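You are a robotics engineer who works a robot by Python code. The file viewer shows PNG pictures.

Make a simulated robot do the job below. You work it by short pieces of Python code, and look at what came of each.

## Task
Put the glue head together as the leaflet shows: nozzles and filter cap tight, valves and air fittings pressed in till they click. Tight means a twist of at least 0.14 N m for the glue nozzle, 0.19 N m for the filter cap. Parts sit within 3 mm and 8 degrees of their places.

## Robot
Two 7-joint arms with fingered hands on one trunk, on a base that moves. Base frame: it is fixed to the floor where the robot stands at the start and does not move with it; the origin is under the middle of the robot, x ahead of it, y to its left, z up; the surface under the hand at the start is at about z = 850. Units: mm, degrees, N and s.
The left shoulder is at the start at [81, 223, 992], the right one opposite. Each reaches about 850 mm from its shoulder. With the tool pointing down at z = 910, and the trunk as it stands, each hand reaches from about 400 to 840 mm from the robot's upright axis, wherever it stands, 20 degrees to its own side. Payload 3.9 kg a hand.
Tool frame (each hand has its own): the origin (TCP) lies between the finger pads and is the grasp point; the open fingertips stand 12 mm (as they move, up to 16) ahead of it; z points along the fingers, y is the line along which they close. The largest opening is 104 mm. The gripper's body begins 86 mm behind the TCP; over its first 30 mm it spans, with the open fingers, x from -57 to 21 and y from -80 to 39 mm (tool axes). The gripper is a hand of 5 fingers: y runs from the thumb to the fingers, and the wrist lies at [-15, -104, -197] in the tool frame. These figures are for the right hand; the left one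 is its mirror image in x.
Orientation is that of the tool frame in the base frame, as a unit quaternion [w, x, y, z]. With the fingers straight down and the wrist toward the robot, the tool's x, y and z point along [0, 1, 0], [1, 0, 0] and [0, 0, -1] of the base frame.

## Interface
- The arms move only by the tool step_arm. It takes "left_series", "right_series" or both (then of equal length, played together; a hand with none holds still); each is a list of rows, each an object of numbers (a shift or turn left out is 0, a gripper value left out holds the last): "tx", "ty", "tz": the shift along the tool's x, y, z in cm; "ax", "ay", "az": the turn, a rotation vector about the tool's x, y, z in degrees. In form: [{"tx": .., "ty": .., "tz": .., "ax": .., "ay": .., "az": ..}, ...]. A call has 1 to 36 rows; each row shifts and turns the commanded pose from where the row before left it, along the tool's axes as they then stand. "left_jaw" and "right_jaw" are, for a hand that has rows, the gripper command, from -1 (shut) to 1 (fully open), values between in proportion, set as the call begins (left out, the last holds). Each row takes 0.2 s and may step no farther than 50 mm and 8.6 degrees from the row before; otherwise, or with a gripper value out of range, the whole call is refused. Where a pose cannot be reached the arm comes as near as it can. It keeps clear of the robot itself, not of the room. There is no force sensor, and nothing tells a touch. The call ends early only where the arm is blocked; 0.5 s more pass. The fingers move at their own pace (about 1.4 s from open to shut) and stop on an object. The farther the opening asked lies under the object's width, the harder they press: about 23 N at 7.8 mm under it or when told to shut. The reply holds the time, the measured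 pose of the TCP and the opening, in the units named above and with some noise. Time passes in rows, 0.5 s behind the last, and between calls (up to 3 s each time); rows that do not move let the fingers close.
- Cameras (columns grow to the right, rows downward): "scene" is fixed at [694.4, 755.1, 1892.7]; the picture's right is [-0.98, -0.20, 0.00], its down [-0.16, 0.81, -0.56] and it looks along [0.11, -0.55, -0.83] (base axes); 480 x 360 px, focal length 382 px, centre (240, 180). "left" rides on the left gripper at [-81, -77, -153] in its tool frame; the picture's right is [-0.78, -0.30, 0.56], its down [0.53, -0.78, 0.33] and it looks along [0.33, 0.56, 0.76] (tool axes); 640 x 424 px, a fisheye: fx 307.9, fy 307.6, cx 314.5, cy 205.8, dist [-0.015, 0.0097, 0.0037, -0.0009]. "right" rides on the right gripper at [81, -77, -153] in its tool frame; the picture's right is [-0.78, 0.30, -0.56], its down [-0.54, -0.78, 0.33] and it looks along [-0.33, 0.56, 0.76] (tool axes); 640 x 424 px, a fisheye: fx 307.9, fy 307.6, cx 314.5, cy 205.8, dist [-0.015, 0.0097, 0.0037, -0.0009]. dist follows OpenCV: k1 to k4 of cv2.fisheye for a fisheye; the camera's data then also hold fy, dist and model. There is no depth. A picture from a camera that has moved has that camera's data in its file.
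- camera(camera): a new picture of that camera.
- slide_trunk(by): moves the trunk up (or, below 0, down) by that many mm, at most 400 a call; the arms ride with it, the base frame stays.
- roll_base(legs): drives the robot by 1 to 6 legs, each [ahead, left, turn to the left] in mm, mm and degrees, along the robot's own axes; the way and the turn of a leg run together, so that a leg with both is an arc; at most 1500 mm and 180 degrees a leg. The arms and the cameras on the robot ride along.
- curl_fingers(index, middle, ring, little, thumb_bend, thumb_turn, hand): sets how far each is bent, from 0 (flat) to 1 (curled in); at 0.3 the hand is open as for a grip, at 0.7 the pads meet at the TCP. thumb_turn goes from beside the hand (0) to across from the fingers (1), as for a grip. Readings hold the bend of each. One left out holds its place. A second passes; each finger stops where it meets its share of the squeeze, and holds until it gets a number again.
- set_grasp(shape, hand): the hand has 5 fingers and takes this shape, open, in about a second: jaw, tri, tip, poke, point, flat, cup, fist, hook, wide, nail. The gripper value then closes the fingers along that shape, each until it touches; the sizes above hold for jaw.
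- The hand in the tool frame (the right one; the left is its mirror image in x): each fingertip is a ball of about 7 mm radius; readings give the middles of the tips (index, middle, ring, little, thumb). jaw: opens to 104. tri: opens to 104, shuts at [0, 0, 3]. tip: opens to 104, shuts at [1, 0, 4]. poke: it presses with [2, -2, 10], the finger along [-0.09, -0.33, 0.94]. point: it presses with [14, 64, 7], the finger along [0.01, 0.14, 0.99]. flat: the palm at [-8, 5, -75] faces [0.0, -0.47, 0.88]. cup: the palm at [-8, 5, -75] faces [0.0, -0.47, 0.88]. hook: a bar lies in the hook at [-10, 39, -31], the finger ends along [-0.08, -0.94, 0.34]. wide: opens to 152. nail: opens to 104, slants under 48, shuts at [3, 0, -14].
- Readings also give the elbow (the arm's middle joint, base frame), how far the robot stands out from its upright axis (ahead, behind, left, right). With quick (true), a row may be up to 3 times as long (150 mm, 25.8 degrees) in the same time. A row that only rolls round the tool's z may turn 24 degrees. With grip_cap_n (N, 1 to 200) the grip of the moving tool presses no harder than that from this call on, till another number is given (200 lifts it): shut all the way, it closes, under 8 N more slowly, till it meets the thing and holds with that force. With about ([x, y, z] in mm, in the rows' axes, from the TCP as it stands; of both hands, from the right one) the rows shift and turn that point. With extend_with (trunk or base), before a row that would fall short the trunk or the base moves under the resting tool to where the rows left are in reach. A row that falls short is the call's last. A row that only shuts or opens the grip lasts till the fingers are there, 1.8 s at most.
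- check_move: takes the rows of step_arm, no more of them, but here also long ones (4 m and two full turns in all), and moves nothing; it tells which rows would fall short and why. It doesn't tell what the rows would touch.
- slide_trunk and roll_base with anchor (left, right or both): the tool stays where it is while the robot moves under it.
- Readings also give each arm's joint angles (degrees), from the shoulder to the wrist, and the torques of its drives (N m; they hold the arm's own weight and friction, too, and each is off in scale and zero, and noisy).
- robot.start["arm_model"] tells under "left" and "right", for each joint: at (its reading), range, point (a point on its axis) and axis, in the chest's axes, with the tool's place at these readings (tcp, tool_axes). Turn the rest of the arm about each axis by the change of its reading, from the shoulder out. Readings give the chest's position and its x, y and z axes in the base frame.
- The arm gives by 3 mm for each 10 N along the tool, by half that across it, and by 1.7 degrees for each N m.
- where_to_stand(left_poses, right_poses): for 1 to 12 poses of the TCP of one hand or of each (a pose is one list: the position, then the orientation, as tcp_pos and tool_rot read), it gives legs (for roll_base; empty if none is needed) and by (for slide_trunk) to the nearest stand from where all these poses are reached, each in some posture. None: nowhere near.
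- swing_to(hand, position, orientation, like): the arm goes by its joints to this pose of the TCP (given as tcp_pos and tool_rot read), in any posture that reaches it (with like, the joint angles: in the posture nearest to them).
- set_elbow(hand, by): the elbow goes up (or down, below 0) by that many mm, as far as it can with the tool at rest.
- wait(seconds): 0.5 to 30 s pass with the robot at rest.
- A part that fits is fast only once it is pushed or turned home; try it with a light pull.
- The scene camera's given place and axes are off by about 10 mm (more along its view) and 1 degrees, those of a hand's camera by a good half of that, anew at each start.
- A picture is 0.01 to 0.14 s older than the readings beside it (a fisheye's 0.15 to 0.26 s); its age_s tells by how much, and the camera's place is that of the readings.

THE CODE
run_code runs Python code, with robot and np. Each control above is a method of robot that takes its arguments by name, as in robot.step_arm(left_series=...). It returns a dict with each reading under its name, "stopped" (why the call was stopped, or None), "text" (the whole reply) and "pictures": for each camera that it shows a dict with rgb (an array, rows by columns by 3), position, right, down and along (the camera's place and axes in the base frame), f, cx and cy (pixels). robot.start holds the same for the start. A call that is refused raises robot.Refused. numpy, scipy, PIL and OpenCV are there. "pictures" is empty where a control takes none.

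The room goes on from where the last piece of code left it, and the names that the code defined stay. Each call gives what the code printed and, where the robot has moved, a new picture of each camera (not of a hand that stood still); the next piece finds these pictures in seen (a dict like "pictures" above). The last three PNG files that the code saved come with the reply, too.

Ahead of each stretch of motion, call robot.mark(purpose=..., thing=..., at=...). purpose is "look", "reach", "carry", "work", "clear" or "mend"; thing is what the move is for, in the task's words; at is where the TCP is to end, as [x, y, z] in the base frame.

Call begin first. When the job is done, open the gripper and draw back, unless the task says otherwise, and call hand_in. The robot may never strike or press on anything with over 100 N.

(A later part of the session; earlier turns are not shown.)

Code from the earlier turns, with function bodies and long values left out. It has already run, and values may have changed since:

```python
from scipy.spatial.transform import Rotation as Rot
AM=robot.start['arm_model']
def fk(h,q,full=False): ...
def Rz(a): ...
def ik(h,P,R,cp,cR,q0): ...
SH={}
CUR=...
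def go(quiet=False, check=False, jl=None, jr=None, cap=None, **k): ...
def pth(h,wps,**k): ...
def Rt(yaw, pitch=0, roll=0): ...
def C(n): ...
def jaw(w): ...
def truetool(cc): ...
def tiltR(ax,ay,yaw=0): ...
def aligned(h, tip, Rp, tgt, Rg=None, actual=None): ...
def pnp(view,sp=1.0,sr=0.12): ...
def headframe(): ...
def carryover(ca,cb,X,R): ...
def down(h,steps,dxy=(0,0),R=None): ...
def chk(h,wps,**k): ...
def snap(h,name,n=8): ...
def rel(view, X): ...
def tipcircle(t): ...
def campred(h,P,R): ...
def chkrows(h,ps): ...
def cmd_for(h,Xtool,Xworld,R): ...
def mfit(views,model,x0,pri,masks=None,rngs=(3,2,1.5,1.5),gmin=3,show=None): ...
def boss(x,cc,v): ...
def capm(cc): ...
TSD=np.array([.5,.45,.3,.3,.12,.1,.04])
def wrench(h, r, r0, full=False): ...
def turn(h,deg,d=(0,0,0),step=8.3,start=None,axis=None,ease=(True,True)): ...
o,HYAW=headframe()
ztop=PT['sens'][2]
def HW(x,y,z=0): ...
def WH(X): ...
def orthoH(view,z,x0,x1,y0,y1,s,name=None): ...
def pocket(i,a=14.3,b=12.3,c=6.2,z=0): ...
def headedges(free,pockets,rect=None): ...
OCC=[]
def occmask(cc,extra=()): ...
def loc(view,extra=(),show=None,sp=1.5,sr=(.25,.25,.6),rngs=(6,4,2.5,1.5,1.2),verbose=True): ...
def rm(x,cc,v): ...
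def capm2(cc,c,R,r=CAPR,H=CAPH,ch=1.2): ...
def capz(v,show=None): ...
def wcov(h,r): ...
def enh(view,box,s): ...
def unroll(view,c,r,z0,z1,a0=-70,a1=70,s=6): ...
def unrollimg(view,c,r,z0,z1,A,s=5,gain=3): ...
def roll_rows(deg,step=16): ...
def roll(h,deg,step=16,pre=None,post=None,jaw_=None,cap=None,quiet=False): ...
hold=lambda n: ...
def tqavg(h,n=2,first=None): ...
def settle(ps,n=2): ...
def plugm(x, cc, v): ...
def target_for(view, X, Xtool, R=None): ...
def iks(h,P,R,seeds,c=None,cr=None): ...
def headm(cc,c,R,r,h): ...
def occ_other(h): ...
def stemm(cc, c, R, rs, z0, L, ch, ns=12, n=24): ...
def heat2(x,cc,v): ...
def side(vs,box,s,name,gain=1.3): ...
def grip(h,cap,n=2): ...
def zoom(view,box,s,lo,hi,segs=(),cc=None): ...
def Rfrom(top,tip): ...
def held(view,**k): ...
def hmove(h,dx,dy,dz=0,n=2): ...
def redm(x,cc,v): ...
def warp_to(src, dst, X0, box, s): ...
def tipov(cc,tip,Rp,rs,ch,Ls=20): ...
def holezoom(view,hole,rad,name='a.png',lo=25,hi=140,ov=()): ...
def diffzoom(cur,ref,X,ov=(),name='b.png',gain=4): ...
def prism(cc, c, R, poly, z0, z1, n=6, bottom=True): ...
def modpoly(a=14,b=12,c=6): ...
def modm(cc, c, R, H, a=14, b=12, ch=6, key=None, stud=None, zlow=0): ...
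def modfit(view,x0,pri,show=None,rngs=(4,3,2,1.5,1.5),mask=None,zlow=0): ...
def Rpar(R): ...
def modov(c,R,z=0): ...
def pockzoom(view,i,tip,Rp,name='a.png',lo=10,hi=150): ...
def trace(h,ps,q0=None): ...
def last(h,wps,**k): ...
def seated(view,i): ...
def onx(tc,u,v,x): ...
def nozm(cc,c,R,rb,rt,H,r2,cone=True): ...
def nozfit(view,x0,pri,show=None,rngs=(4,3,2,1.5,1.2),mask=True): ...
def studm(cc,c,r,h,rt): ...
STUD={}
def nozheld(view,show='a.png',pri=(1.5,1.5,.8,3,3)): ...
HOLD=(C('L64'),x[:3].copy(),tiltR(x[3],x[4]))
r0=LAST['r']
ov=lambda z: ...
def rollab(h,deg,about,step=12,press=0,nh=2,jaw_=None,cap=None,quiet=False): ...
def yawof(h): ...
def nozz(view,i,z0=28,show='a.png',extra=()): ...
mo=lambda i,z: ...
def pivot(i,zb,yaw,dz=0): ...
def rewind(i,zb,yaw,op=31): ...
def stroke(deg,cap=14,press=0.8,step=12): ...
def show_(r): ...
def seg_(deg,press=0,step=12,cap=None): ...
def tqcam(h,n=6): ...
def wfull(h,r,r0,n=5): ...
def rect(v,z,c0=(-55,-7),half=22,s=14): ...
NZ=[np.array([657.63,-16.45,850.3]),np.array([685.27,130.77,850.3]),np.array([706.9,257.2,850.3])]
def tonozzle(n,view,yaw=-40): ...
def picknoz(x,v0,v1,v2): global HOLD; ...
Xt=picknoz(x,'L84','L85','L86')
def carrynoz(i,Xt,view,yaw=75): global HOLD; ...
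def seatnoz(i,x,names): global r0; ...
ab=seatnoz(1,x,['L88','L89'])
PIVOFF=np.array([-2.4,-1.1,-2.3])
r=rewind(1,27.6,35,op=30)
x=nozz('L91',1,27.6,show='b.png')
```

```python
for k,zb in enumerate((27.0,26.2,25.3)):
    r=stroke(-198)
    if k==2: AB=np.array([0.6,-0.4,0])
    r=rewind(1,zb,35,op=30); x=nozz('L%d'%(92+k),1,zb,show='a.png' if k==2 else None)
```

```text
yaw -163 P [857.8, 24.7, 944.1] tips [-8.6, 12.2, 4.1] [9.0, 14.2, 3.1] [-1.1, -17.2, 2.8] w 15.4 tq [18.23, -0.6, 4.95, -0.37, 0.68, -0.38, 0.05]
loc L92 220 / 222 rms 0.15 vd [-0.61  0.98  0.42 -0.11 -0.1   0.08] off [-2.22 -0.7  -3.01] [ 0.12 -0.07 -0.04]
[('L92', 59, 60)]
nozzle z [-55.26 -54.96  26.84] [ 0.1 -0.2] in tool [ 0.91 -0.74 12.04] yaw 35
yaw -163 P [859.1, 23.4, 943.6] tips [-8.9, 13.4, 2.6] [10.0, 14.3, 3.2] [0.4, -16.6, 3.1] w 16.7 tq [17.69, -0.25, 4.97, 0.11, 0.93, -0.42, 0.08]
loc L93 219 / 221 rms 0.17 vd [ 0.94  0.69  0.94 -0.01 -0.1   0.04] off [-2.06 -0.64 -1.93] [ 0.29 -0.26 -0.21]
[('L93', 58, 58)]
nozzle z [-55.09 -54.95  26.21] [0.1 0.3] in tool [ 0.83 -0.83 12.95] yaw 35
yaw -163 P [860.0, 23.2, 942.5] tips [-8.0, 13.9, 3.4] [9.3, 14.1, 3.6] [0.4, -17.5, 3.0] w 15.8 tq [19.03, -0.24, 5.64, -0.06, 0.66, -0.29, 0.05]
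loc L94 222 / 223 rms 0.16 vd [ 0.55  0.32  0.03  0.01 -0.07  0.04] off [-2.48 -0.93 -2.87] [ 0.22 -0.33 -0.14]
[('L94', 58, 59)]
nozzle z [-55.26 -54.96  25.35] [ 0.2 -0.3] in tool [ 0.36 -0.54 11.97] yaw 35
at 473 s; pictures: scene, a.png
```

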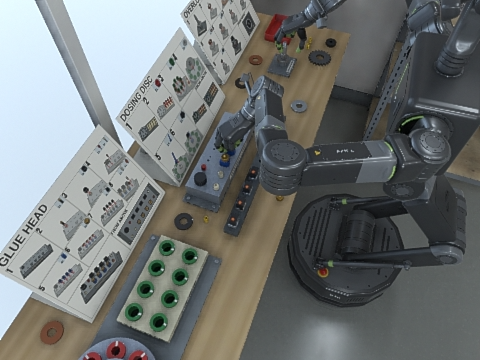

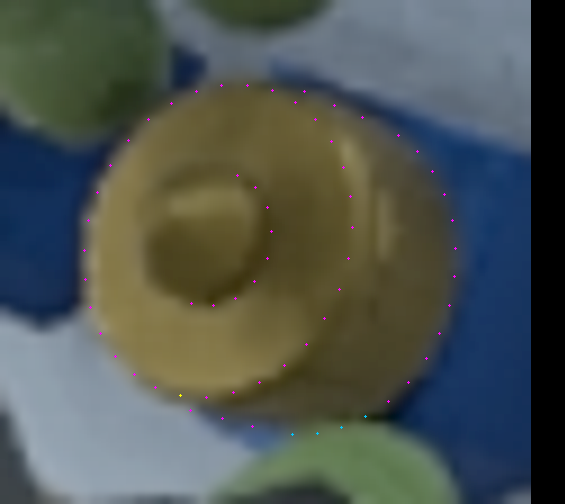

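```python
def tighten(i,view,first=84,maxn=6):
    r=grip('left',20,1); r=seg_(-first,0.4,step=12)
    for k in range(maxn):
        t=r['left_fingertips']
        if t[4][0]<-5.3 or r['left_joint torques'][6]<-0.2 or abs(t[0][1]-t[1][1])>6.5: break
        r=seg_(-14,step=7)
    ra=tqavg('left',2,r); print(ra['left_joint torques'].round(2),ra['left_fingertips'])
    r=go(left=down('left',[0,0,0]),jl=jaw(30),quiet=True)
    rb=tqavg('left',2,r); w=wfull('left',ra,rb,3); print('tool force',(CUR['left'][1].T@w[:3]).round(1))
    nozz(view,i,25); return w
w=tighten(1,'L95')
```

```text
tips [-9.4, 12.3, 3.8] [8.6, 12.8, 4.0] [0.2, -17.3, 3.3] w 16.5 (array([-0.02, -1.02]), 16.29, 3.7)
yaw -49 lag 0.22 P [861.0, 24.1, 941.9] tips [-8.9, 14.7, 3.7] [9.0, 11.9, 2.9] [-5.0, -15.6, 2.9] tq [14.2, -1.59, 8.76, 1.14, 0.34, 1.37, 0.04]
yaw -63 lag -0.29 P [862.8, 18.3, 943.5] tips [-8.9, 10.0, 4.0] [9.8, 7.8, 3.3] [9.9, 1.6, -3.1] tq [12.22, -0.71, 5.81, 1.59, 1.24, -0.98, 0.06]
yaw -77 lag -0.03 P [863.2, 17.1, 946.2] tips [-11.4, 6.8, 5.0] [5.3, 6.7, 5.2] [10.0, 1.8, -2.6] tq [10.9, 2.24, 3.67, 0.78, 0.5, -2.24, 0.02]
yaw -91 lag -0.03 P [861.6, 16.1, 947.0] tips [-10.2, 6.1, 4.9] [7.4, 5.3, 6.0] [10.0, 1.8, -2.6] tq [11.17, 4.76, 3.19, -0.88, -0.49, -2.14, -0.06]
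yaw -105 lag -0.18 P [860.2, 14.8, 947.4] tips [-10.4, 5.2, 4.3] [7.5, 7.1, 6.3] [8.2, 2.7, -2.6] tq [12.97, 5.4, 3.24, -2.35, -1.27, -1.46, -0.02]
yaw -119 lag -0.08 P [857.5, 15.5, 946.9] tips [-10.4, 5.2, 4.3] [7.5, 7.1, 6.3] [7.6, 2.8, -1.9] tq [14.26, 6.21, 3.46, -3.06, -1.74, -1.03, -0.11]
yaw -133 lag -0.07 P [856.3, 14.0, 946.4] tips [-10.4, 5.2, 4.3] [7.5, 7.1, 6.3] [7.6, 2.8, -1.9] tq [15.09, 6.0, 3.13, -2.97, -1.98, -0.71, -0.13]
[15.58  5.97  3.14 -2.83 -1.93 -0.77 -0.11] [[-10.4, 5.2, 4.3], [7.5, 7.1, 6.3], [25.3, -3.9, -65.9], [36.5, -6.7, -71.6], [7.6, 2.8, -1.9]]
wrench [ -4.71 -10.33   4.12  -0.04   0.     0.16] +- [0.57 0.46 0.55 0.08 0.1  0.06] res [-0.1  0.6 -0.2  0.1  0.4  0.2 -0.1 -0.2 -0.3  0.1 -0.4  0.   0.2]
tool force [ 3.6 10.8 -4.1]
loc L95 89 / 89 rms 0.11 vd [-0.57  0.98 -0.57 -0.07 -0.03  0.04] off [-2.96 -1.71 -2.55] [0.16 0.04 0.05]
[('L95', 55, 57)]
nozzle z [-55.02 -54.81  25.09] [-0.2  0.6] in tool [ 0.79 -1.43 12.15] yaw -133
at 488 s; pictures: scene, left, a.png
```

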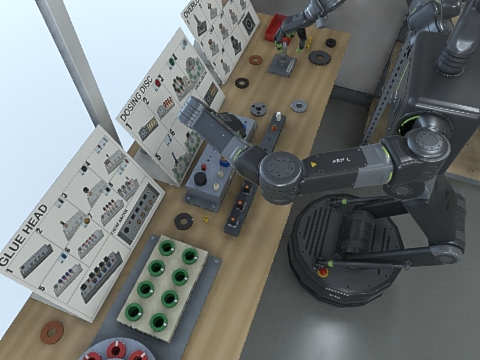

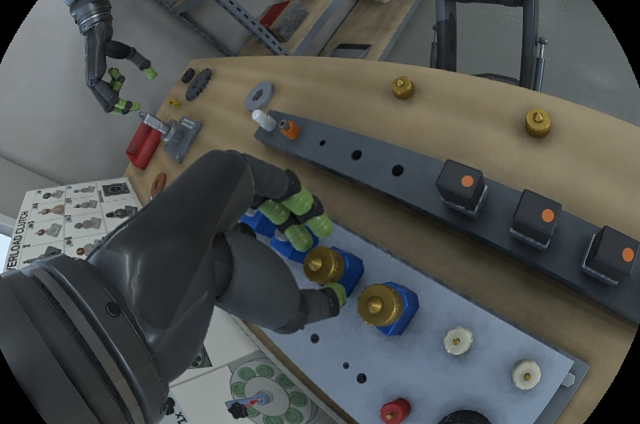

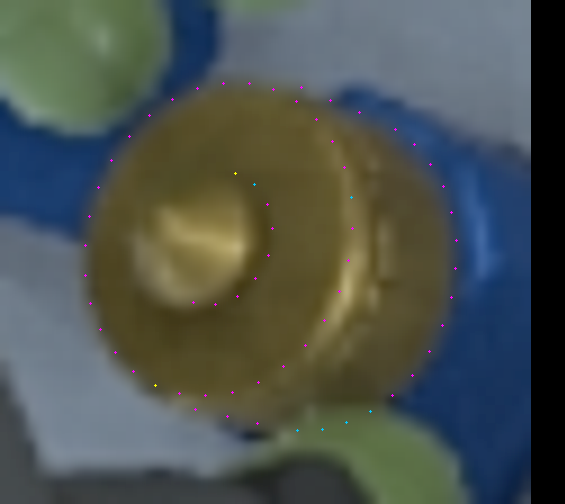

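```python
def linkR(h,q):
    m=AM[h]; R=np.eye(3); out=[]
    for i in range(7):
        R=R@Rot.from_rotvec(np.array(m['axis'][i])/np.linalg.norm(m['axis'][i])*(q[i]-m['at'][i]),degrees=True).as_matrix(); out.append(R)
    return out
def Yreg(h,q,cR_):
    g=cR_.T@np.array([0,0,1.]); p,Rm,pts,axs=fk(h,q,True); Rs=linkR(h,q); Y=np.zeros((7,28))
    for j in range(7):
        for i in range(j,7): Y[j,3*i:3*i+3]=np.cross(g,axs[j])@Rs[i]
        Y[j,21+j]=1
    return Y
def gfit(h,skip=()):
    rs=[SH[v]['r'] for v in SH if 'r' in SH[v] and v[0]==h[0].upper() and v not in skip and h+'_joint torques' in SH[v]['r']]
    A=np.vstack([Yreg(h,q[h+'_joint angles'],np.array(q['chest axes']).T)/TSD[:,None] for q in rs]); b=np.concatenate([np.array(q[h+'_joint torques'])/TSD for q in rs]); w=np.ones(len(b))
    for k in range(6):
        th=np.linalg.lstsq(np.vstack([A*w[:,None],1e-3*np.eye(28)]),np.r_[b*w,np.zeros(28)],rcond=None)[0]; e=A@th-b; w=1/np.sqrt(1+(e/1.5)**2)
    print(h,len(rs),'robust sd',(1.48*np.median(np.abs(e.reshape(-1,7)),0)*TSD).round(2)); return th
GTH={h:gfit(h) for h in ('left','right')}
def gbase(h,r):
    q=dict(r); q[h+'_joint torques']=Yreg(h,r[h+'_joint angles'],np.array(r['chest axes']).T)@GTH[h]; return q
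for v in ['L74','L78','L80','L82','L83','L95','L76','L77','L79','L81','L73']:
    rr=SH[v]['r']; print(v,end=' '); w_=wfull('left',rr,gbase('left',rr),1.6)
rr=dict(SH['L80']['r']); Pq,Rq=pivot(1,25.3,-49); rr['left_joint angles']=ik('left',Pq+PIVOFF,Rq,np.array(rr['chest position']),np.array(rr['chest axes']).T,rr['left_joint angles'])[0]
rr['left_joint torques']=[14.2,-1.59,8.76,1.14,0.34,1.37,0.04]; print(rr['left_joint angles'].round()); w_=wfull('left',rr,gbase('left',rr),1.6); print((Rq.T@w_[:3]).round(1))
```

```text
left 94 robust sd [0.49 0.52 0.37 0.31 0.11 0.11 0.05]
right 38 robust sd [0.4  0.39 0.33 0.27 0.06 0.07 0.04]
L74 wrench [-0.02 -0.18 -0.19  0.01 -0.    0.03] +- [0.75 0.55 0.79 0.09 0.1  0.07] res [ 0.  -0.2 -0.  -0.  -0.1 -0.   0.  -0.  -0.  -0.   0.1 -0.   0. ]
L78 wrench [-0.52  0.07  0.79 -0.01  0.01 -0.08] +- [0.94 0.68 1.02 0.09 0.1  0.08] res [ 0.2 -0.  -0.1 -0.3  0.3  0.1 -0.1 -0.   0.   0.  -0.1  0.1 -0.1]
L80 wrench [-0.04 -0.02  0.05 -0.01  0.01 -0.04] +- [0.92 0.77 1.04 0.09 0.1  0.08] res [ 0.4  0.1 -0.4 -0.2  0.4  0.2 -0.1 -0.  -0.   0.  -0.1  0.1 -0. ]
L82 wrench [ 0.42  0.29  0.02  0.01  0.02 -0.02] +- [0.63 0.63 0.76 0.09 0.1  0.07] res [ 0.1 -0.9 -0.2 -0.9  0.1 -0.3  0.   0.   0.   0.   0.1  0.2 -0. ]
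L83 wrench [-0.01 -0.2  -0.29 -0.01  0.    0.02] +- [0.72 0.55 0.78 0.09 0.1  0.07] res [-0.2  0.1  0.3 -0.  -0.  -0.  -0.  -0.  -0.  -0.  -0.1  0.   0. ]
L95 wrench [ 0.35  0.12 -0.25 -0.    0.02 -0.02] +- [0.67 0.58 0.75 0.09 0.1  0.07] res [-0.3 -0.4  0.2 -0.7  0.1 -0.2 -0.   0.   0.  -0.  -0.   0.2 -0. ]
L76 wrench [-2.74  3.9   0.58 -0.    0.01  0.13] +- [0.78 0.58 0.88 0.1  0.09 0.08] res [ 0.1 -0.   0.  -0.3  0.2  0.  -0.1 -0.1  0.1  0.  -0.   0.1  0.1]
L77 wrench [-0.54 -3.13 -2.53  0.02  0.01  0.21] +- [0.94 0.68 1.02 0.09 0.1  0.08] res [ 1.1 -1.2 -0.7 -0.3  0.3 -0.1 -0.  -0.  -0.1 -0.1  0.2  0.1  0.2]
L79 wrench [ 1.65  1.96 -1.75 -0.02 -0.01  0.16] +- [0.92 0.77 1.04 0.09 0.1  0.08] res [ 0.6  0.3 -0.6  0.2 -0.   0.3  0.   0.1  0.1 -0.1 -0.2 -0.1  0.2]
L81 wrench [-3.73  1.39 -0.62 -0.01  0.    0.12] +- [0.63 0.63 0.76 0.09 0.1  0.07] res [-0.1  0.1  0.  -0.1  0.1  0.  -0.  -0.1  0.  -0.  -0.1  0.   0.1]
L73 wrench [-0.9   5.69 -2.27  0.   -0.01  0.14] +- [0.75 0.55 0.79 0.09 0.1  0.07] res [ 0.2  0.2 -0.2  0.3  0.   0.1  0.  -0.   0.2 -0.1  0.  -0.1  0.1]
[ 109.   48. -119.  103.   85.  -35.   19.]
wrench [ 3.99  1.53 -3.84  0.06  0.05  0.17] +- [0.86 0.8  1.02 0.09 0.1  0.08] res [ 1.4 -2.6 -0.5 -1.4  1.1 -0.8 -0.2  0.1  0.1 -0.1  0.6  0.5  0.2]
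[4.  1.5 3.8]
at 488 s; pictures: none, as the robot has not moved
```

```python
def wr(h,r,n=1.6):
    import io,contextlib
    with contextlib.redirect_stdout(io.StringIO()): w=wfull(h,r,gbase(h,r),n)
    R=Rot.from_quat(np.roll(r[h+'_tool_rot'],-1)).as_matrix(); return np.r_[R.T@w[:3],w[5]]
def nip(first,step=8,maxn=3,cap=17,press=0.3):
    r=grip('left',cap,1); deg=first; best=0
    for k in range(maxn+1):
        r=rollab('left',-deg,AB,step=min(12,deg/2+1) if deg<20 else 10,press=press if k==0 else 0,nh=1,quiet=True); t=r['left_fingertips']; w=wr('left',r); best=max(best,w[3])
        print('yaw',round(yawof('left')),'tips',t[0],t[1],t[4],'F tool',w[:3].round(1),'Mz',w[3].round(2)); deg=step
        if w[3]>0.3 or abs(t[4][0])>6.3 or t[4][1]>-12.5 or abs(t[0][1]-t[1][1])>6.5 or np.linalg.norm(w[:2])>6.5: break
    ra=tqavg('left',2,r); w=wr('left',ra,3); print('held: F tool',w[:3].round(1),'Mz',w[3].round(2),ra['left_fingertips'][4]); return w
robot.mark(purpose='mend',thing='tighten the second nozzle after the thumb slipped',at=CUR['left'][0].round().tolist())
AB=np.array([1.3,-0.3,0]); PIVOFF=np.array([-2.7,-1.6,-2.4])
P,R=pivot(1,25.2,-125); go(left=[(P,R)],quiet=True)
w=nip(33)
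```

```text
tips [-8.6, 11.6, 4.0] [9.0, 14.8, 4.4] [-0.5, -15.1, 2.9] w 14.4 (array([2.53, 0.4 ]), 15.79, 3.77)
yaw -158 tips [-9.6, 13.2, 3.7] [9.9, 13.4, 2.6] [-4.4, -16.2, 3.4] F tool [0.2 0.2 3. ] Mz 0.15
yaw -166 tips [-8.0, 8.0, 2.7] [10.0, 14.6, 4.2] [-1.1, -13.9, 2.9] F tool [-3.7  1.   3.3] Mz 0.27
held: F tool [-3.8  0.9  3. ] Mz 0.22 [-0.4, -14.5, 3.2]
at 495 s; pictures: scene, left
```

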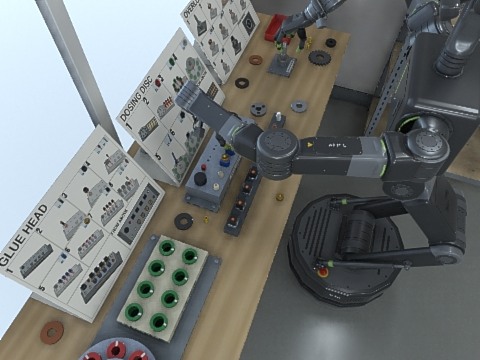

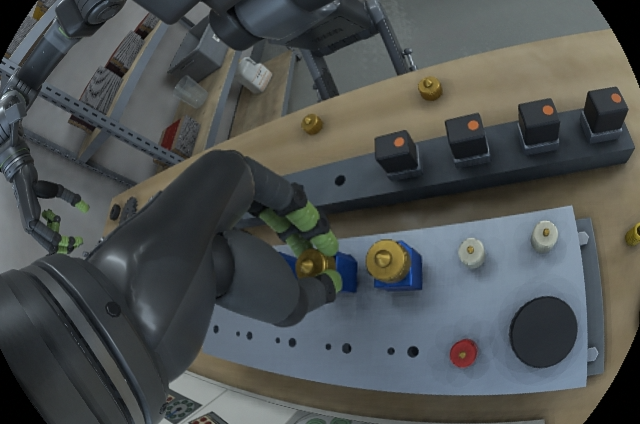

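```python
def leave(i,view):
    robot.mark(purpose='clear',thing='nozzle',at=(CUR['left'][0]+[0,0,30]).round().tolist())
    r=go(left=down('left',[0,0,0]),jl=jaw(32),quiet=True); print('free',wr('left',r).round(2)); nozz(view,i,25,show=None)
    OCC[:]=[o for o in OCC if np.linalg.norm(np.array(o[0])[:2]-HW(-55,-7-48*i)[:2])>1]+[(HW(-55,-7-48*i),17,ztop,ztop+42)]
leave(1,'L96')
x=tonozzle(NZ[1],'L97')
Xt=picknoz(x,'L97','L98','L99')
```

```text
free [0.19 0.13 0.12 0.02]
loc L96 207 / 207 rms 0.16 vd [ 0.79  0.2   1.12 -0.15  0.07 -0.13] off [-2.83 -1.56 -1.5 ] [ 0.24  0.08 -0.17]
[('L96', 61, 61)]
nozzle z [-55.14 -54.91  24.89] [0.6 0.8] in tool [ 1.49 -0.55 13.5 ] yaw -166
left P [684.7 130.1 889.1] err [-2.4 -0.8 -3.8] rerr [-0.1 -0.2 -0.5] w 35.6 q [81.9, 84.6, -103.2, 140.3, 48.5, -44.3, 38.1] tq [6.45, 1.6, 5.32, 1.04, -0.2, 0.55, -0.02] elb [482.8, 471.7, 1165.2]
t 502.6 stopped None chest [312.0, -58.0, 1180.5]
[('L97', 58, 63)]
[684.68 130.41 850.18   0.    -0.01]
[('L98', 63, 63)]
open: bottom in tool [ 0.02 -0.16 11.96] [685.0, 130.0, 862.2]
tips [-8.7, 15.1, 3.4] [7.8, 15.0, 4.3] [-0.6, -15.0, 3.1] w 16.2 (array([-0.53,  1.16]), 16.16, 3.6)
[('L99', 39, 40)]
held: bottom in tool [ 0.19  0.65 11.76] tilt [ 0.8 -0.7]
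at 506 s; pictures: scene, left, a.png, b.png
```

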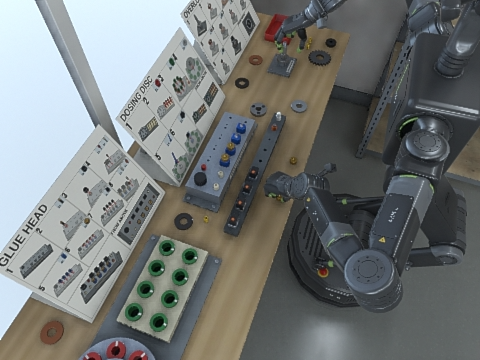

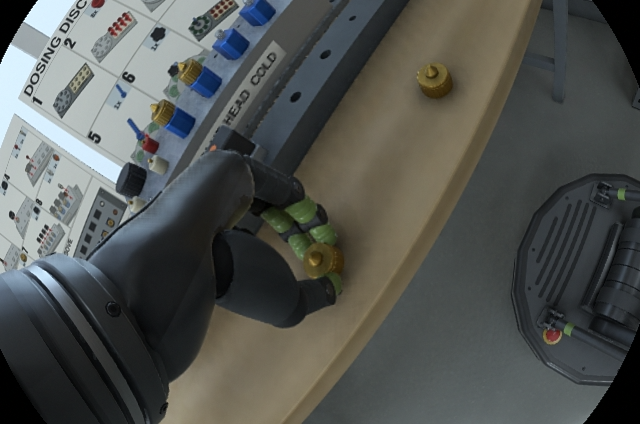

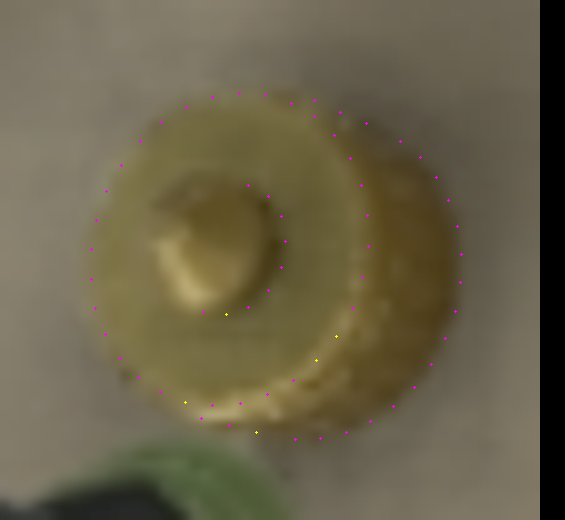

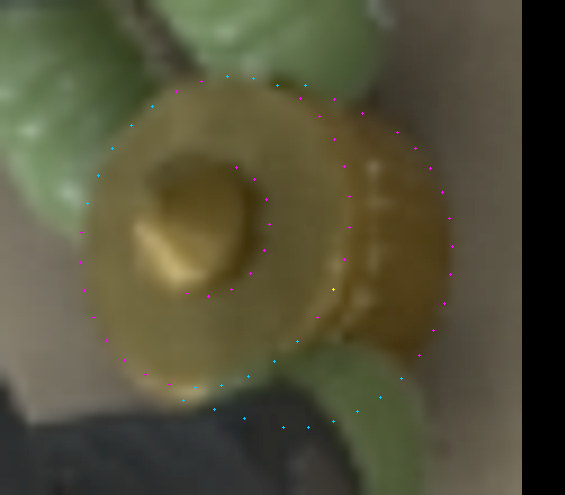

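```python
def seatnoz(i,x,v0,names):
    global r0
    s=WH(STUD[i][:3]); Pt,Rr=truetool(C(v0)); Xt=Rr.T@(x[:3]-Pt); R=CUR['left'][1]
    Pg=HW(s[0],s[1],34.3)-R@Xt-np.array([-2.1,-0.1,-2.7])
    r=go(left=settle(pth('left',[(Pg,R)],n=3)),quiet=True); r0=r
    x=nozheld(names[0],pri=(1.5,1.5,.3,3,3)); e=s[:2]-WH(x[:3])[:2]; print('err',e.round(2))
    if np.linalg.norm(e)>1.6 or np.abs(x[3:]).max()>4: return None
    d=Rz(HYAW)@np.r_[e*0.8,0]; dz=WH(x[:3])[2]-29.5+2.2
    r=go(left=settle(down('left',[dz/8]+[dz*7/32]*4,dxy=d[:2])),quiet=True); print(wr('left',r).round(2),r['left_fingertips'])
    x=nozheld(names[1]); y=nozfit(names[1],list(HW(s[0],s[1],29.5))+[0,0],[.12,.12,3,1,1]); Pt,Rr=truetool(C(names[1])); ab=Rr.T@(y[:3]-Pt); print('on axis z',WH(y[:3]).round(2),y[3:].round(1),'in tool',ab.round(2)); return ab
x=carrynoz(2,Xt,'L100')
ab=seatnoz(2,x,'L100',['L101','L102'])
```

```text
left P [850.4 -25.3 956.4] err [-2.7 -0.8 -2.7] rerr [ 0.3 -0.2 -0.3] w 14.8 q [104.3, 10.6, -113.3, 80.9, 86.9, -103.9, 149.4] tq [16.78, 1.22, 5.2, -1.43, -0.51, -0.68, -0.01] elb [708.2, 150.4, 1244.5]
t 511.3 stopped None chest [313.0, -59.3, 1182.4]
loc L100 231 / 232 rms 0.14 vd [ 1.    0.62 -0.44  0.04  0.06 -0.05] off [-2.52 -0.74 -3.14] [ 0.21 -0.15 -0.44]
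tip [ -55.64 -103.41   39.36] tilt [  0.9   0.3 125.5]
[('L100', 39, 39)]
fit [ -55.67 -103.78   39.49] [-0.24 -0.46] stud [ -55.14 -102.92   25.22] [[-9.3, 13.8, 4.4], [8.9, 14.4, 3.8], [25.1, -3.8, -65.6], [36.9, -5.0, -70.8], [-0.6, -15.0, 3.1]]
loc L101 229 / 229 rms 0.13 vd [-0.44  1.05  0.48 -0.06  0.12 -0.09] off [-2.16 -0.84 -3.29] [ 0.21 -0.04 -0.46]
tip [ -55.06 -103.61   33.71] tilt [-0.2 -0.4 10.5]
[('L101', 38, 38)]
fit [ -54.8  -103.55   33.8 ] [ 0.34 -1.39] top [ -55.1  -103.68   46.89]
err [-0.34  0.63]
[-0.27  0.6  -2.77 -0.01] [[-9.3, 13.8, 4.4], [8.0, 13.0, 3.9], [25.1, -3.8, -65.6], [36.9, -5.0, -70.8], [-0.6, -15.0, 3.1]]
loc L102 228 / 228 rms 0.14 vd [ 0.45  0.59 -0.83 -0.03 -0.   -0.17] off [-2.5  -0.82 -1.98] [ 0.24 -0.27 -0.43]
tip [ -55.63 -103.14   28.52] tilt [-0.2 -0.6 10.5]
[('L102', 35, 36)]
fit [ -55.32 -103.3    29.12] [ 0.06 -0.36] top [ -55.4  -103.33   42.22]
[('L102', 35, 35)]
on axis z [ -55.22 -103.02   29.13] [ 0.8 -0.8] in tool [-0.2   0.44 11.03]
at 514 s; pictures: scene, left, a.png
```

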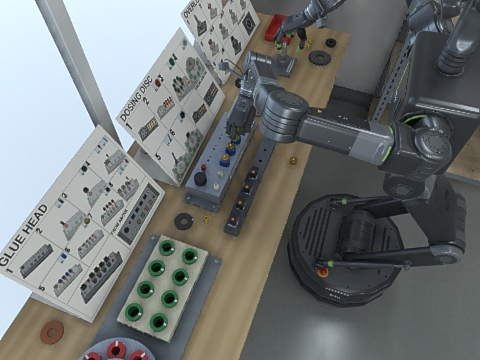

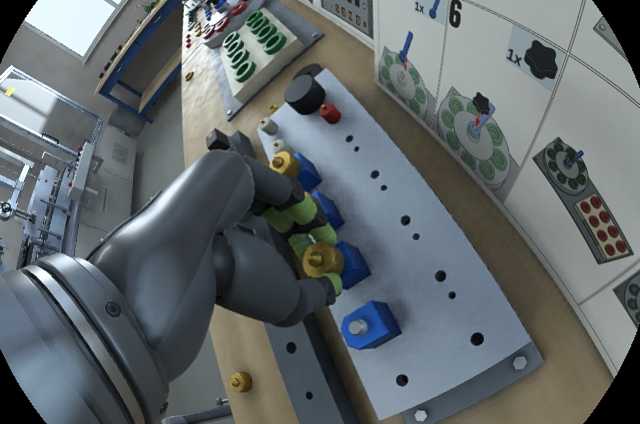

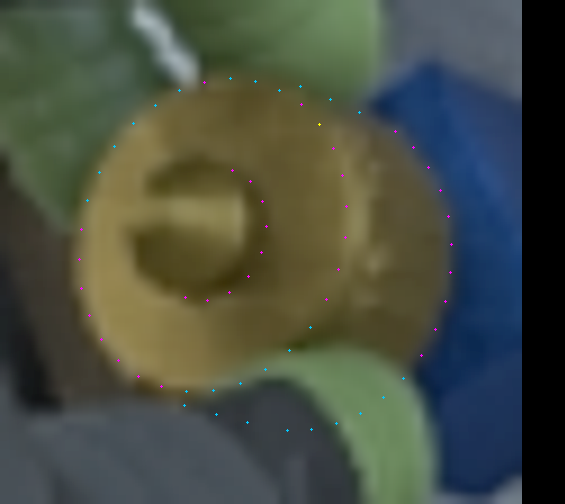

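```python
def rundown(i,ab,n0,name):
    global AB,PIVOFF
    robot.mark(purpose='work',thing='screw the %s nozzle on'%name,at=CUR['left'][0].round().tolist())
    AB=np.array([1.0,-0.3,0]); PIVOFF=np.array([-2.4,-1.1,-2.3])
    r=rollab('left',-171-yawof('left'),[ab[0],ab[1],0],press=0.8,nh=1,quiet=True); show_(r); print(wr('left',r).round(2))
    if r['stopped']: return False
    zs=[28.5,27.65,26.8,25.95,25.1]
    for k,zb in enumerate(zs):
        r=rewind(i,zb,36,op=30); x=nozz('L%d'%(n0+k),i,zb,show='a.png' if k==4 else None)
        if r['stopped'] or abs(WH(x[:3])[2]-zb)>0.7: print('check'); return False
        if k==4: return True
        r=stroke(-207); w=wr('left',r); print(w.round(2))
        if r['stopped'] or r['left_width']<10: print('check'); return False
Pq=CUR['left'][0]; print(chkrows('left',pth('left',[(Pq,Rt(0)),(Pq,Rt(-100)),(Pq,Rt(-173))])).split('left fingertips')[0])
ok=rundown(2,ab,103,'third')
```

```text
every row is in reach

yaw -171 lag -0.08 P [851.6, -25.7, 943.4] tips [-9.3, 12.9, 4.1] [7.8, 12.7, 3.5] [-0.6, -15.0, 3.1] tq [16.84, -0.64, 4.34, -0.58, 0.55, -0.17, 0.05]
[-0.79 -0.57 -2.04 -0.08]
loc L103 184 / 184 rms 0.17 vd [ 1.26  0.47  1.08 -0.03 -0.13  0.07] off [-2.15 -0.81 -2.54] [-0.05 -0.23  0.07]
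[('L103', 57, 58)]
nozzle z [ -55.26 -102.97   28.58] [-0.  -0.7] in tool [ 1.   -0.83 12.27] yaw 36
yaw -171 P [850.0, -23.7, 944.4] tips [-9.1, 11.5, 3.7] [8.7, 14.8, 3.0] [-0.1, -16.7, 3.4] w 15.7 tq [18.95, -0.11, 4.88, -0.41, 0.7, -0.32, 0.07]
[-0.68  0.01  1.34 -0.07]
loc L104 183 / 183 rms 0.17 vd [ 0.88  0.87 -0.02 -0.16 -0.09 -0.05] off [-2.31 -1.51 -2.95] [ 0.07 -0.24 -0.09]
[('L104', 57, 57)]
nozzle z [ -54.94 -102.96   28.02] [0.5 0.6] in tool [ 1.23 -0.08 11.57] yaw 36
yaw -171 P [849.7, -23.5, 942.6] tips [-8.7, 12.7, 5.1] [9.5, 14.6, 2.9] [-0.1, -16.0, 2.6] w 16.3 tq [18.72, 0.3, 4.91, -0.78, 0.74, -0.69, 0.09]
[ 0.7  -0.3   2.19 -0.06]
loc L105 185 / 185 rms 0.18 vd [ 0.38  0.03  1.13 -0.16 -0.11 -0.16] off [-2.75 -0.79 -2.33] [-0.08 -0.47  0.09]
[('L105', 54, 55)]
nozzle z [ -54.98 -102.98   26.42] [-0.2  0.4] in tool [ 0.46 -0.21 12.94] yaw 36
yaw -171 P [850.4, -24.1, 941.7] tips [-9.6, 12.6, 4.1] [8.9, 14.2, 3.6] [-1.1, -17.3, 4.0] w 14.7 tq [18.73, -0.14, 4.26, -0.49, 0.5, -0.66, 0.05]
[ 0.83 -0.08  1.09  0.03]
loc L106 182 / 182 rms 0.17 vd [ 0.31  1.63  0.83 -0.03  0.05 -0.19] off [-2.03 -1.   -2.63] [ 0.05  0.05 -0.31]
[('L106', 58, 58)]
nozzle z [ -55.04 -102.97   25.93] [-0.  0.] in tool [ 1.01 -0.63 12.29] yaw 36
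yaw -171 P [851.5, -22.7, 941.8] tips [-8.7, 10.2, 2.6] [9.2, 15.0, 3.4] [0.7, -16.1, 3.3] w 15.5 tq [18.6, -1.26, 4.76, 0.14, 1.23, -0.58, -0.05]
[-1.2  -2.22  1.49  0.07]
loc L107 184 / 184 rms 0.16 vd [ 0.44  1.88 -0.18 -0.1   0.06 -0.02] off [-2.16 -0.59 -3.08] [ 0.12 -0.17 -0.07]
[('L107', 58, 58)]
nozzle z [ -54.98 -102.97   25.54] [0.  0.2] in tool [ 0.58 -0.77 11.37] yaw 36
at 567 s; pictures: scene, left, a.png
```

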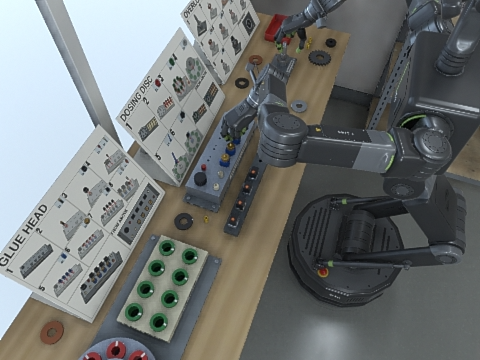

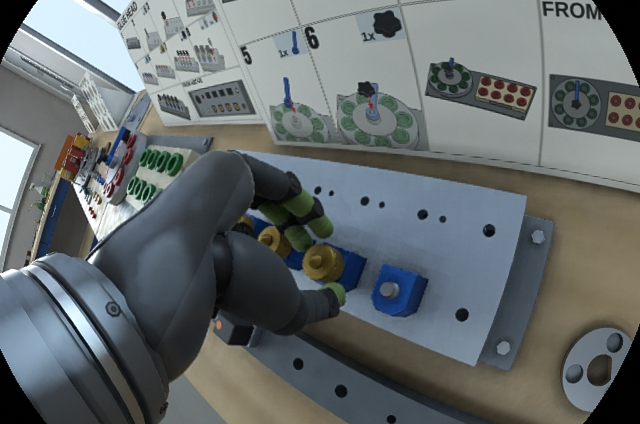

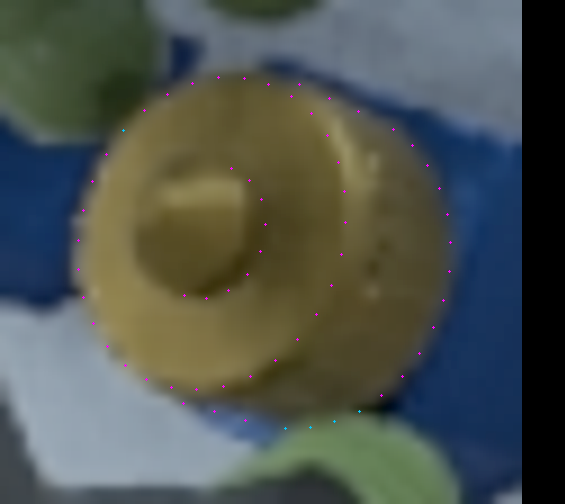

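```python
def nip2(first,w0=11,step=8,maxn=3,cap=22,press=0.2):
    go(left=down('left',[0]),jl=jaw(w0),cap=cap,quiet=True); r=go(left=down('left',[0]),quiet=True); t=r['left_fingertips']; print('tips',t[0],t[1],t[4],r['left_width']); deg=first
    for k in range(maxn+1):
        r=rollab('left',-deg,AB,step=deg/2+1 if deg<20 else 10,press=press if k==0 else 0,nh=1,quiet=True); t=r['left_fingertips']; w=wr('left',r)
        print('yaw',round(yawof('left')),'tips',t[0],t[1],t[4],'F tool',w[:3].round(1),'Mz',w[3].round(2)); deg=step
        if w[3]>0.27 or abs(t[4][0])>6.3 or t[4][1]>-12.5 or abs(t[0][1]-t[1][1])>6.5 or np.linalg.norm(w[:2])>6.5: break
    ra=tqavg('left',1,r); w=wr('left',ra,2.5); print('held: F tool',w[:3].round(1),'Mz',w[3].round(2),ra['left_fingertips'][4]); return w
robot.mark(purpose='work',thing='tighten the third nozzle',at=CUR['left'][0].round().tolist())
w=nip2(34)
```

```text
tips [-8.7, 13.1, 3.5] [8.8, 13.5, 3.9] [0.4, -16.2, 2.3] 15.6
yaw 2 tips [-8.7, 13.1, 3.5] [8.5, 12.5, 2.5] [-3.2, -16.3, 3.2] F tool [2.7 0.3 0.4] Mz 0.09
yaw -6 tips [-8.7, 13.1, 3.5] [8.5, 12.5, 2.5] [-1.2, -16.2, 2.7] F tool [ 0.6  1.1 -0.4] Mz 0.22
yaw -14 tips [-9.4, 9.5, 2.5] [9.0, 15.8, 4.1] [0.2, -15.6, 1.4] F tool [-3.1  0.8  1.7] Mz 0.11
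yaw -22 tips [-9.3, 10.9, 3.9] [8.5, 15.9, 3.6] [-1.0, -15.4, 1.6] F tool [-3.6  0.7  2.1] Mz 0.28
held: F tool [-3.8  0.9  2.1] Mz 0.25 [-1.0, -15.4, 1.6]
at 575 s; pictures: scene, left
```

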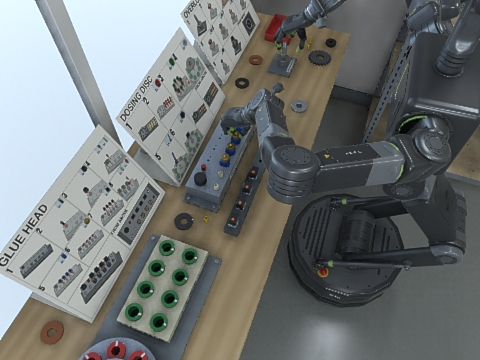

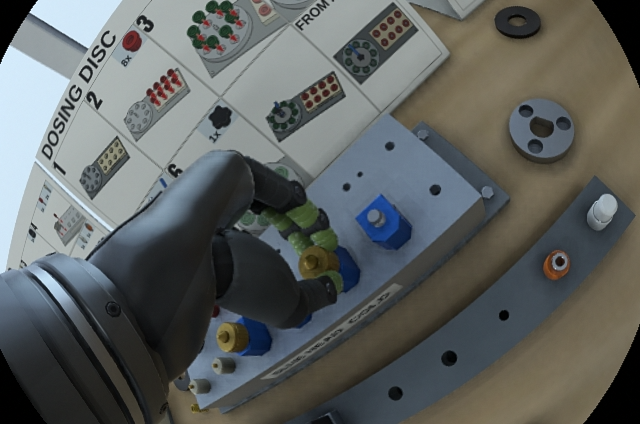

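```python
r=rollab('left',-12,AB,step=7,nh=1,quiet=True); t=r['left_fingertips']; print(t[0],t[1],t[4],wr('left',r).round(2))
ra=tqavg('left',3,r); print('held',wr('left',ra,4).round(2))
robot.mark(purpose='clear',thing='third nozzle',at=(CUR['left'][0]+[0,0,30]).round().tolist())
r=go(left=down('left',[0,0,0]),jl=jaw(32),quiet=True); rb=tqavg('left',2,r); print('free',wr('left',rb,3).round(2)); wfull('left',ra,rb,3.5)
x=nozz('L108',2,25)
```

```text
[-9.3, 10.9, 3.9] [8.5, 15.9, 3.6] [-1.9, -14.5, 2.0] [-3.88 -0.07  2.06  0.24]
held [-3.27  0.22  2.    0.22]
free [ 0.08 -0.65 -0.74  0.02]
wrench [-1.14 -3.31 -2.78  0.04 -0.    0.2 ] +- [0.63 0.61 0.7  0.09 0.09 0.06] res [ 0.3 -0.8 -0.1 -0.1  0.1 -0.3 -0.  -0.  -0.1 -0.1  0.4 -0.   0.2]
loc L108 129 / 132 rms 0.17 vd [ 0.58  0.04 -0.07  0.07  0.09 -0.04] off [-2.92 -1.39 -3.02] [ 0.3   0.09 -0.17]
[('L108', 60, 61)]
nozzle z [ -55.07 -103.16   24.71] [ 1.4 -0.5] in tool [ 1.3   0.17 12.07] yaw -34
at 580 s; pictures: scene, left, a.png
```

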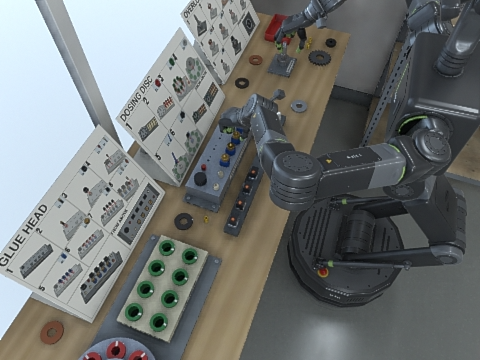

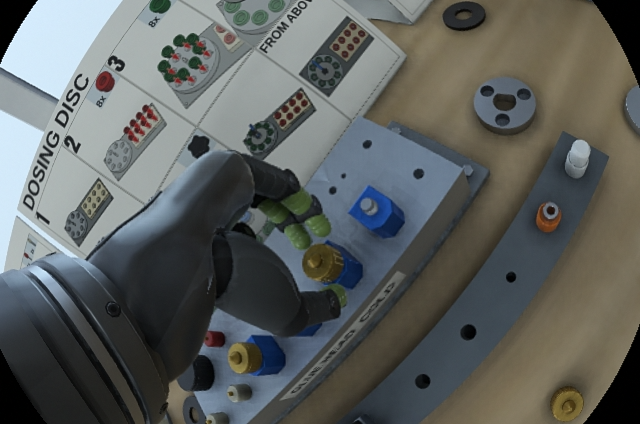

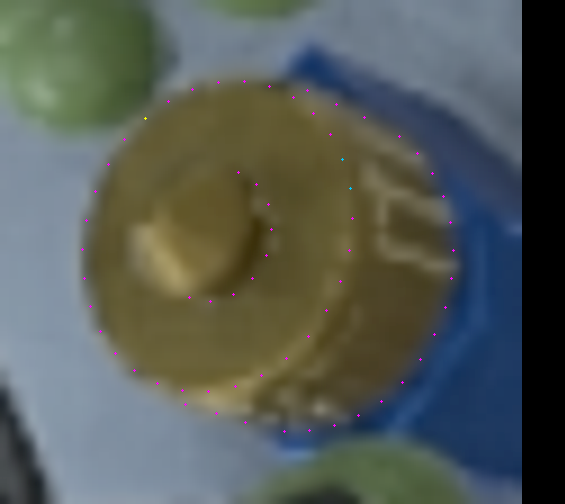

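```python
i=2; OCC[:]=[o for o in OCC if np.linalg.norm(np.array(o[0])[:2]-HW(-55,-7-48*i)[:2])>1]+[(HW(-55,-7-48*i),17,ztop,ztop+42)]
P,R=CUR['left']; Pg=NZ[0]+[0,0,14]
t=chkrows('left',pth('left',[(P+[0,0,30],R),(Pg+[40,0,110],Rt(-5)),(Pg+[0,0,40],Rt(10)),(Pg,Rt(10)),(Pg+[0,0,30],Rt(10)),(Pg+[60,-15,105],Rt(40)),(HW(-55,-151,70),Rt(75)),(HW(-55,-151,40),Rt(75)),(HW(-55,-151,40),Rt(-50)),(HW(-55,-151,40),Rt(-173))])).split('left fingertips')[0]; print(t)
if t.startswith('every'):
    x=tonozzle(NZ[0],'L109',yaw=10)
    Xt=picknoz(x,'L109','L110','L111')
```

```text
every row is in reach

left P [656.9 -18.9 890.9] err [-3.3 -2.7 -2. ] rerr [ 0.2 -0.1 -0.1] w 38.9 q [97.2, 21.7, -117.6, 139.0, 48.9, -98.3, 140.4] tq [12.22, 0.39, 4.57, 0.95, -0.43, -0.48, -0.06] elb [710.2, 211.8, 1200.5]
t 583.5 stopped None chest [312.6, -59.5, 1180.0]
[('L109', 56, 62)]
[656.1  -17.03 851.42   0.02  -0.02]
[('L110', 62, 63)]
open: bottom in tool [-0.8  -0.17 10.02] [656.2, -17.5, 862.0]
tips [-8.3, 14.7, 3.1] [8.9, 15.5, 3.9] [-0.7, -15.1, 1.7] w 19.7 (array([0.95, 1.19]), 16.37, 2.9)
[('L111', 42, 42)]
held: bottom in tool [ 0.28 -0.54 11.46] tilt [-0.3  1.2]
at 588 s; pictures: scene, left, a.png, b.png
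```

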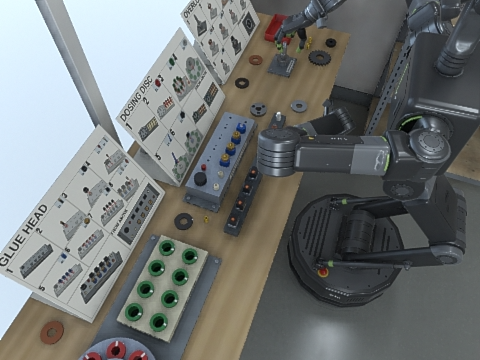

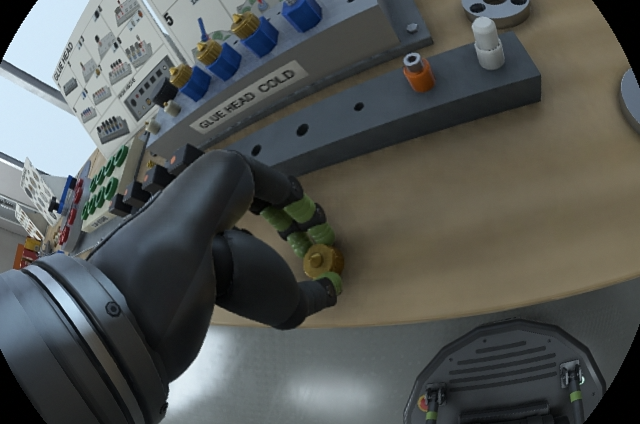

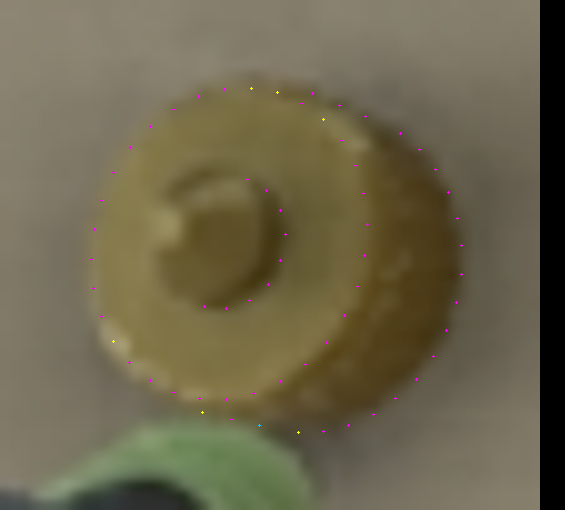

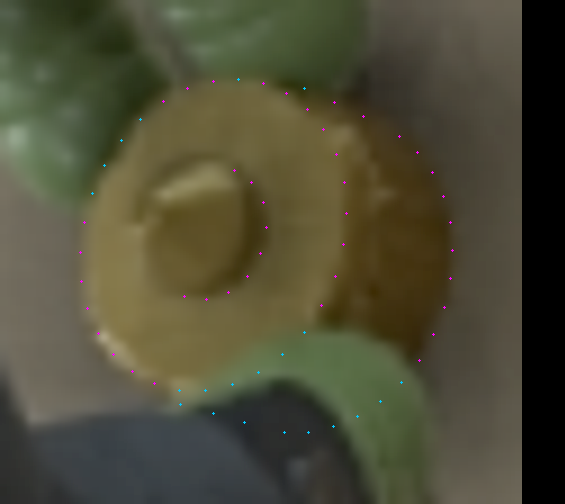

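```python
STUD[3][:3]=HW(-55.05,-150.9,25)
x=carrynoz(3,Xt,'L112')
ab=seatnoz(3,x,'L112',['L113','L114'])
```

```text
left P [841.3 -72.5 954.3] err [-3.5 -1.9 -4.5] rerr [ 0.1 -0.  -0.2] w 17.0 q [104.2, 3.3, -112.9, 74.9, 90.0, -104.8, 150.4] tq [16.72, 1.55, 5.37, -1.51, -0.45, -0.55, 0.02] elb [705.9, 106.3, 1237.9]
t 590.8 stopped None chest [313.0, -58.5, 1177.7]
loc L112 227 / 227 rms 0.14 vd [ 0.88  1.09 -0.12  0.26  0.04 -0.08] off [-3.    0.08 -4.37] [ 0.39  0.05 -0.29]
tip [ -56.22 -150.65   38.12] tilt [-0.9  0.9 75.4]
[('L112', 35, 37)]
fit [ -56.02 -149.86   37.82] [ 0.65 -1.51] stud [ -55.05 -150.9    25.  ] [[-6.8, 14.9, 3.7], [8.2, 14.9, 4.2], [24.9, -3.6, -66.1], [37.5, -6.1, -70.9], [-0.3, -15.8, 2.8]]
loc L113 226 / 226 rms 0.14 vd [ 0.49  2.05  0.5  -0.15 -0.08 -0.18] off [-3.16 -0.07 -3.38] [ 0.02 -0.03 -0.27]
tip [ -56.09 -151.06   33.62] tilt [ 0.4 -1.6 10.5]
[('L113', 40, 40)]
fit [ -55.74 -151.09   33.57] [ 1.01 -3.72] top [ -56.54 -151.48   46.64]
err [0.69 0.19]
[-0.79  1.43 -2.98  0.1 ] [[-8.2, 15.1, 2.9], [8.5, 14.4, 2.5], [24.9, -3.6, -66.1], [37.5, -6.1, -70.9], [-1.2, -14.9, 2.7]]
loc L114 224 / 224 rms 0.16 vd [ 0.49  1.56  0.57 -0.19 -0.06 -0.11] off [-2.12 -0.83 -1.36] [ 0.03 -0.16 -0.25]
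tip [ -54.35 -151.45   29.37] tilt [ 0.4 -1.7 10.5]
[('L114', 39, 41)]
fit [ -54.41 -151.26   30.12] [ 0.22 -0.99] top [ -54.62 -151.35   43.22]
[('L114', 41, 42)]
on axis z [ -54.96 -150.88   29.27] [ 0.2 -0.3] in tool [ 0.8   0.78 11.87]
at 594 s; pictures: scene, left, a.png
```

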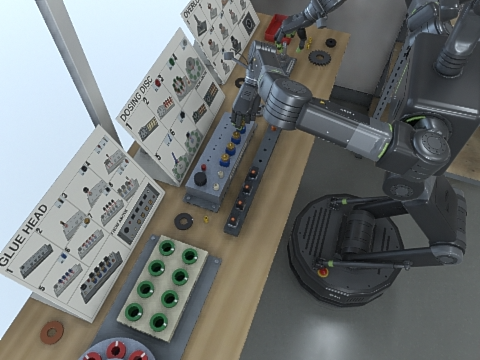

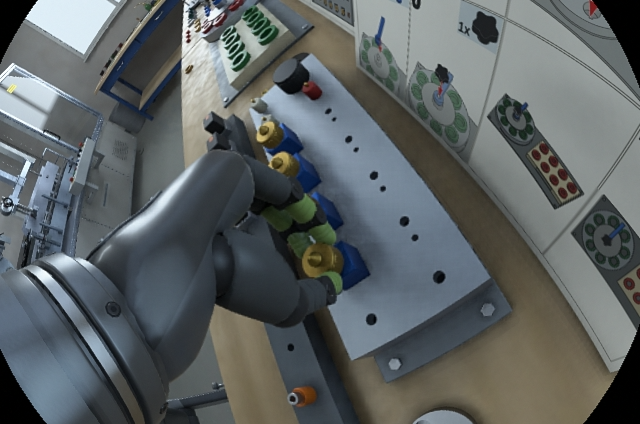

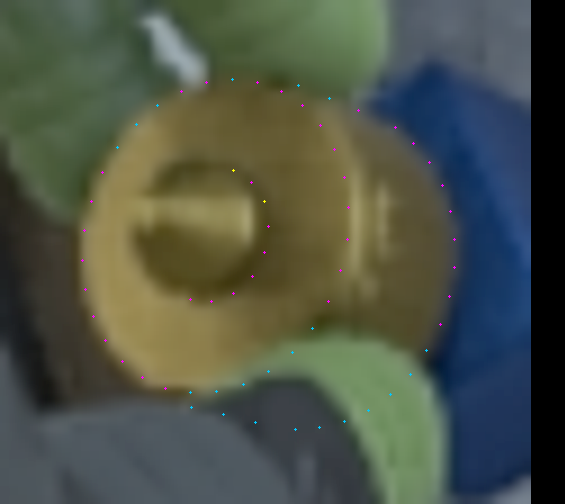

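```python
ok=rundown(3,[0.6,0.3,0],115,'fourth'); print(ok)
```

```text
yaw -171 lag 0.24 P [842.5, -72.5, 943.8] tips [-7.7, 14.2, 3.0] [7.9, 15.1, 3.9] [-1.3, -15.0, 2.7] tq [16.55, -0.59, 3.64, -0.51, 0.35, -0.12, -0.07]
[-0.4   0.14 -3.15  0.06]
loc L115 144 / 144 rms 0.2 vd [ 1.73  1.21 -0.11  0.03  0.05  0.07] off [-2.68 -1.15 -3.47] [ 0.02 -0.09  0.03]
[('L115', 57, 57)]
nozzle z [ -55.06 -150.96   28.68] [ 0.3 -0.5] in tool [ 0.85 -0.12 11.25] yaw 36
yaw -171 P [841.3, -71.1, 945.5] tips [-7.6, 11.6, 4.2] [9.2, 13.5, 3.9] [-1.4, -17.0, 2.7] w 14.5 tq [19.47, 0.36, 4.55, -0.19, 0.63, -0.34, 0.03]
[-0.28  0.7   1.96 -0.02]
loc L116 146 / 146 rms 0.17 vd [ 0.62  1.46  0.37 -0.08  0.07  0.12] off [-2.86 -1.59 -3.02] [ 0.09 -0.06  0.17]
[('L116', 56, 57)]
nozzle z [ -54.94 -150.95   27.96] [0.2 0.1] in tool [ 1.01  0.38 11.57] yaw 36
yaw -171 P [841.6, -72.1, 942.2] tips [-8.0, 11.7, 4.3] [8.4, 14.7, 2.1] [0.7, -16.3, 2.5] w 15.9 tq [19.26, -2.33, 5.38, -0.55, 1.48, -0.28, -0.14]
[-2.98 -1.2   2.99  0.09]
loc L117 150 / 150 rms 0.16 vd [-0.08  0.48 -0.96 -0.17 -0.03 -0.08] off [-3.57 -1.1  -4.47] [-0.01 -0.24  0.14]
[('L117', 60, 60)]
nozzle z [ -54.98 -150.94   27.02] [-0.1 -0.4] in tool [ 0.26  0.63 10.21] yaw 36
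yaw -171 P [841.8, -70.1, 941.6] tips [-9.3, 14.0, 2.9] [8.5, 15.2, 2.5] [-0.1, -14.8, 1.0] w 18.2 tq [18.29, 0.26, 4.37, 0.17, 0.84, -0.65, 0.06]
[ 0.67 -1.3   1.08 -0.02]
loc L118 148 / 148 rms 0.17 vd [-0.41  1.2   0.   -0.03  0.   -0.02] off [-2.64 -0.82 -3.5 ] [-0.05 -0.03 -0.03]
[('L118', 56, 56)]
nozzle z [ -54.97 -150.96   25.96] [-0.   0.3] in tool [ 0.54 -0.26 11.38] yaw 36
yaw -171 P [842.3, -71.1, 941.5] tips [-7.6, 13.3, 3.5] [9.7, 13.8, 2.7] [-1.5, -16.1, 2.3] w 17.3 tq [18.64, 0.4, 4.59, -0.4, 0.72, -0.21, -0.06]
[-0.69  0.74  0.91  0.02]
loc L119 147 / 147 rms 0.17 vd [ 0.71  1.24  0.6  -0.2   0.03 -0.07] off [-2.13 -1.44 -2.82] [ 0.2  -0.18  0.27]
[('L119', 55, 57)]
nozzle z [ -55.02 -150.96   25.41] [ 0.2 -0.4] in tool [ 1.37 -0.39 11.77] yaw 36
True
at 647 s; pictures: scene, left, a.png
```

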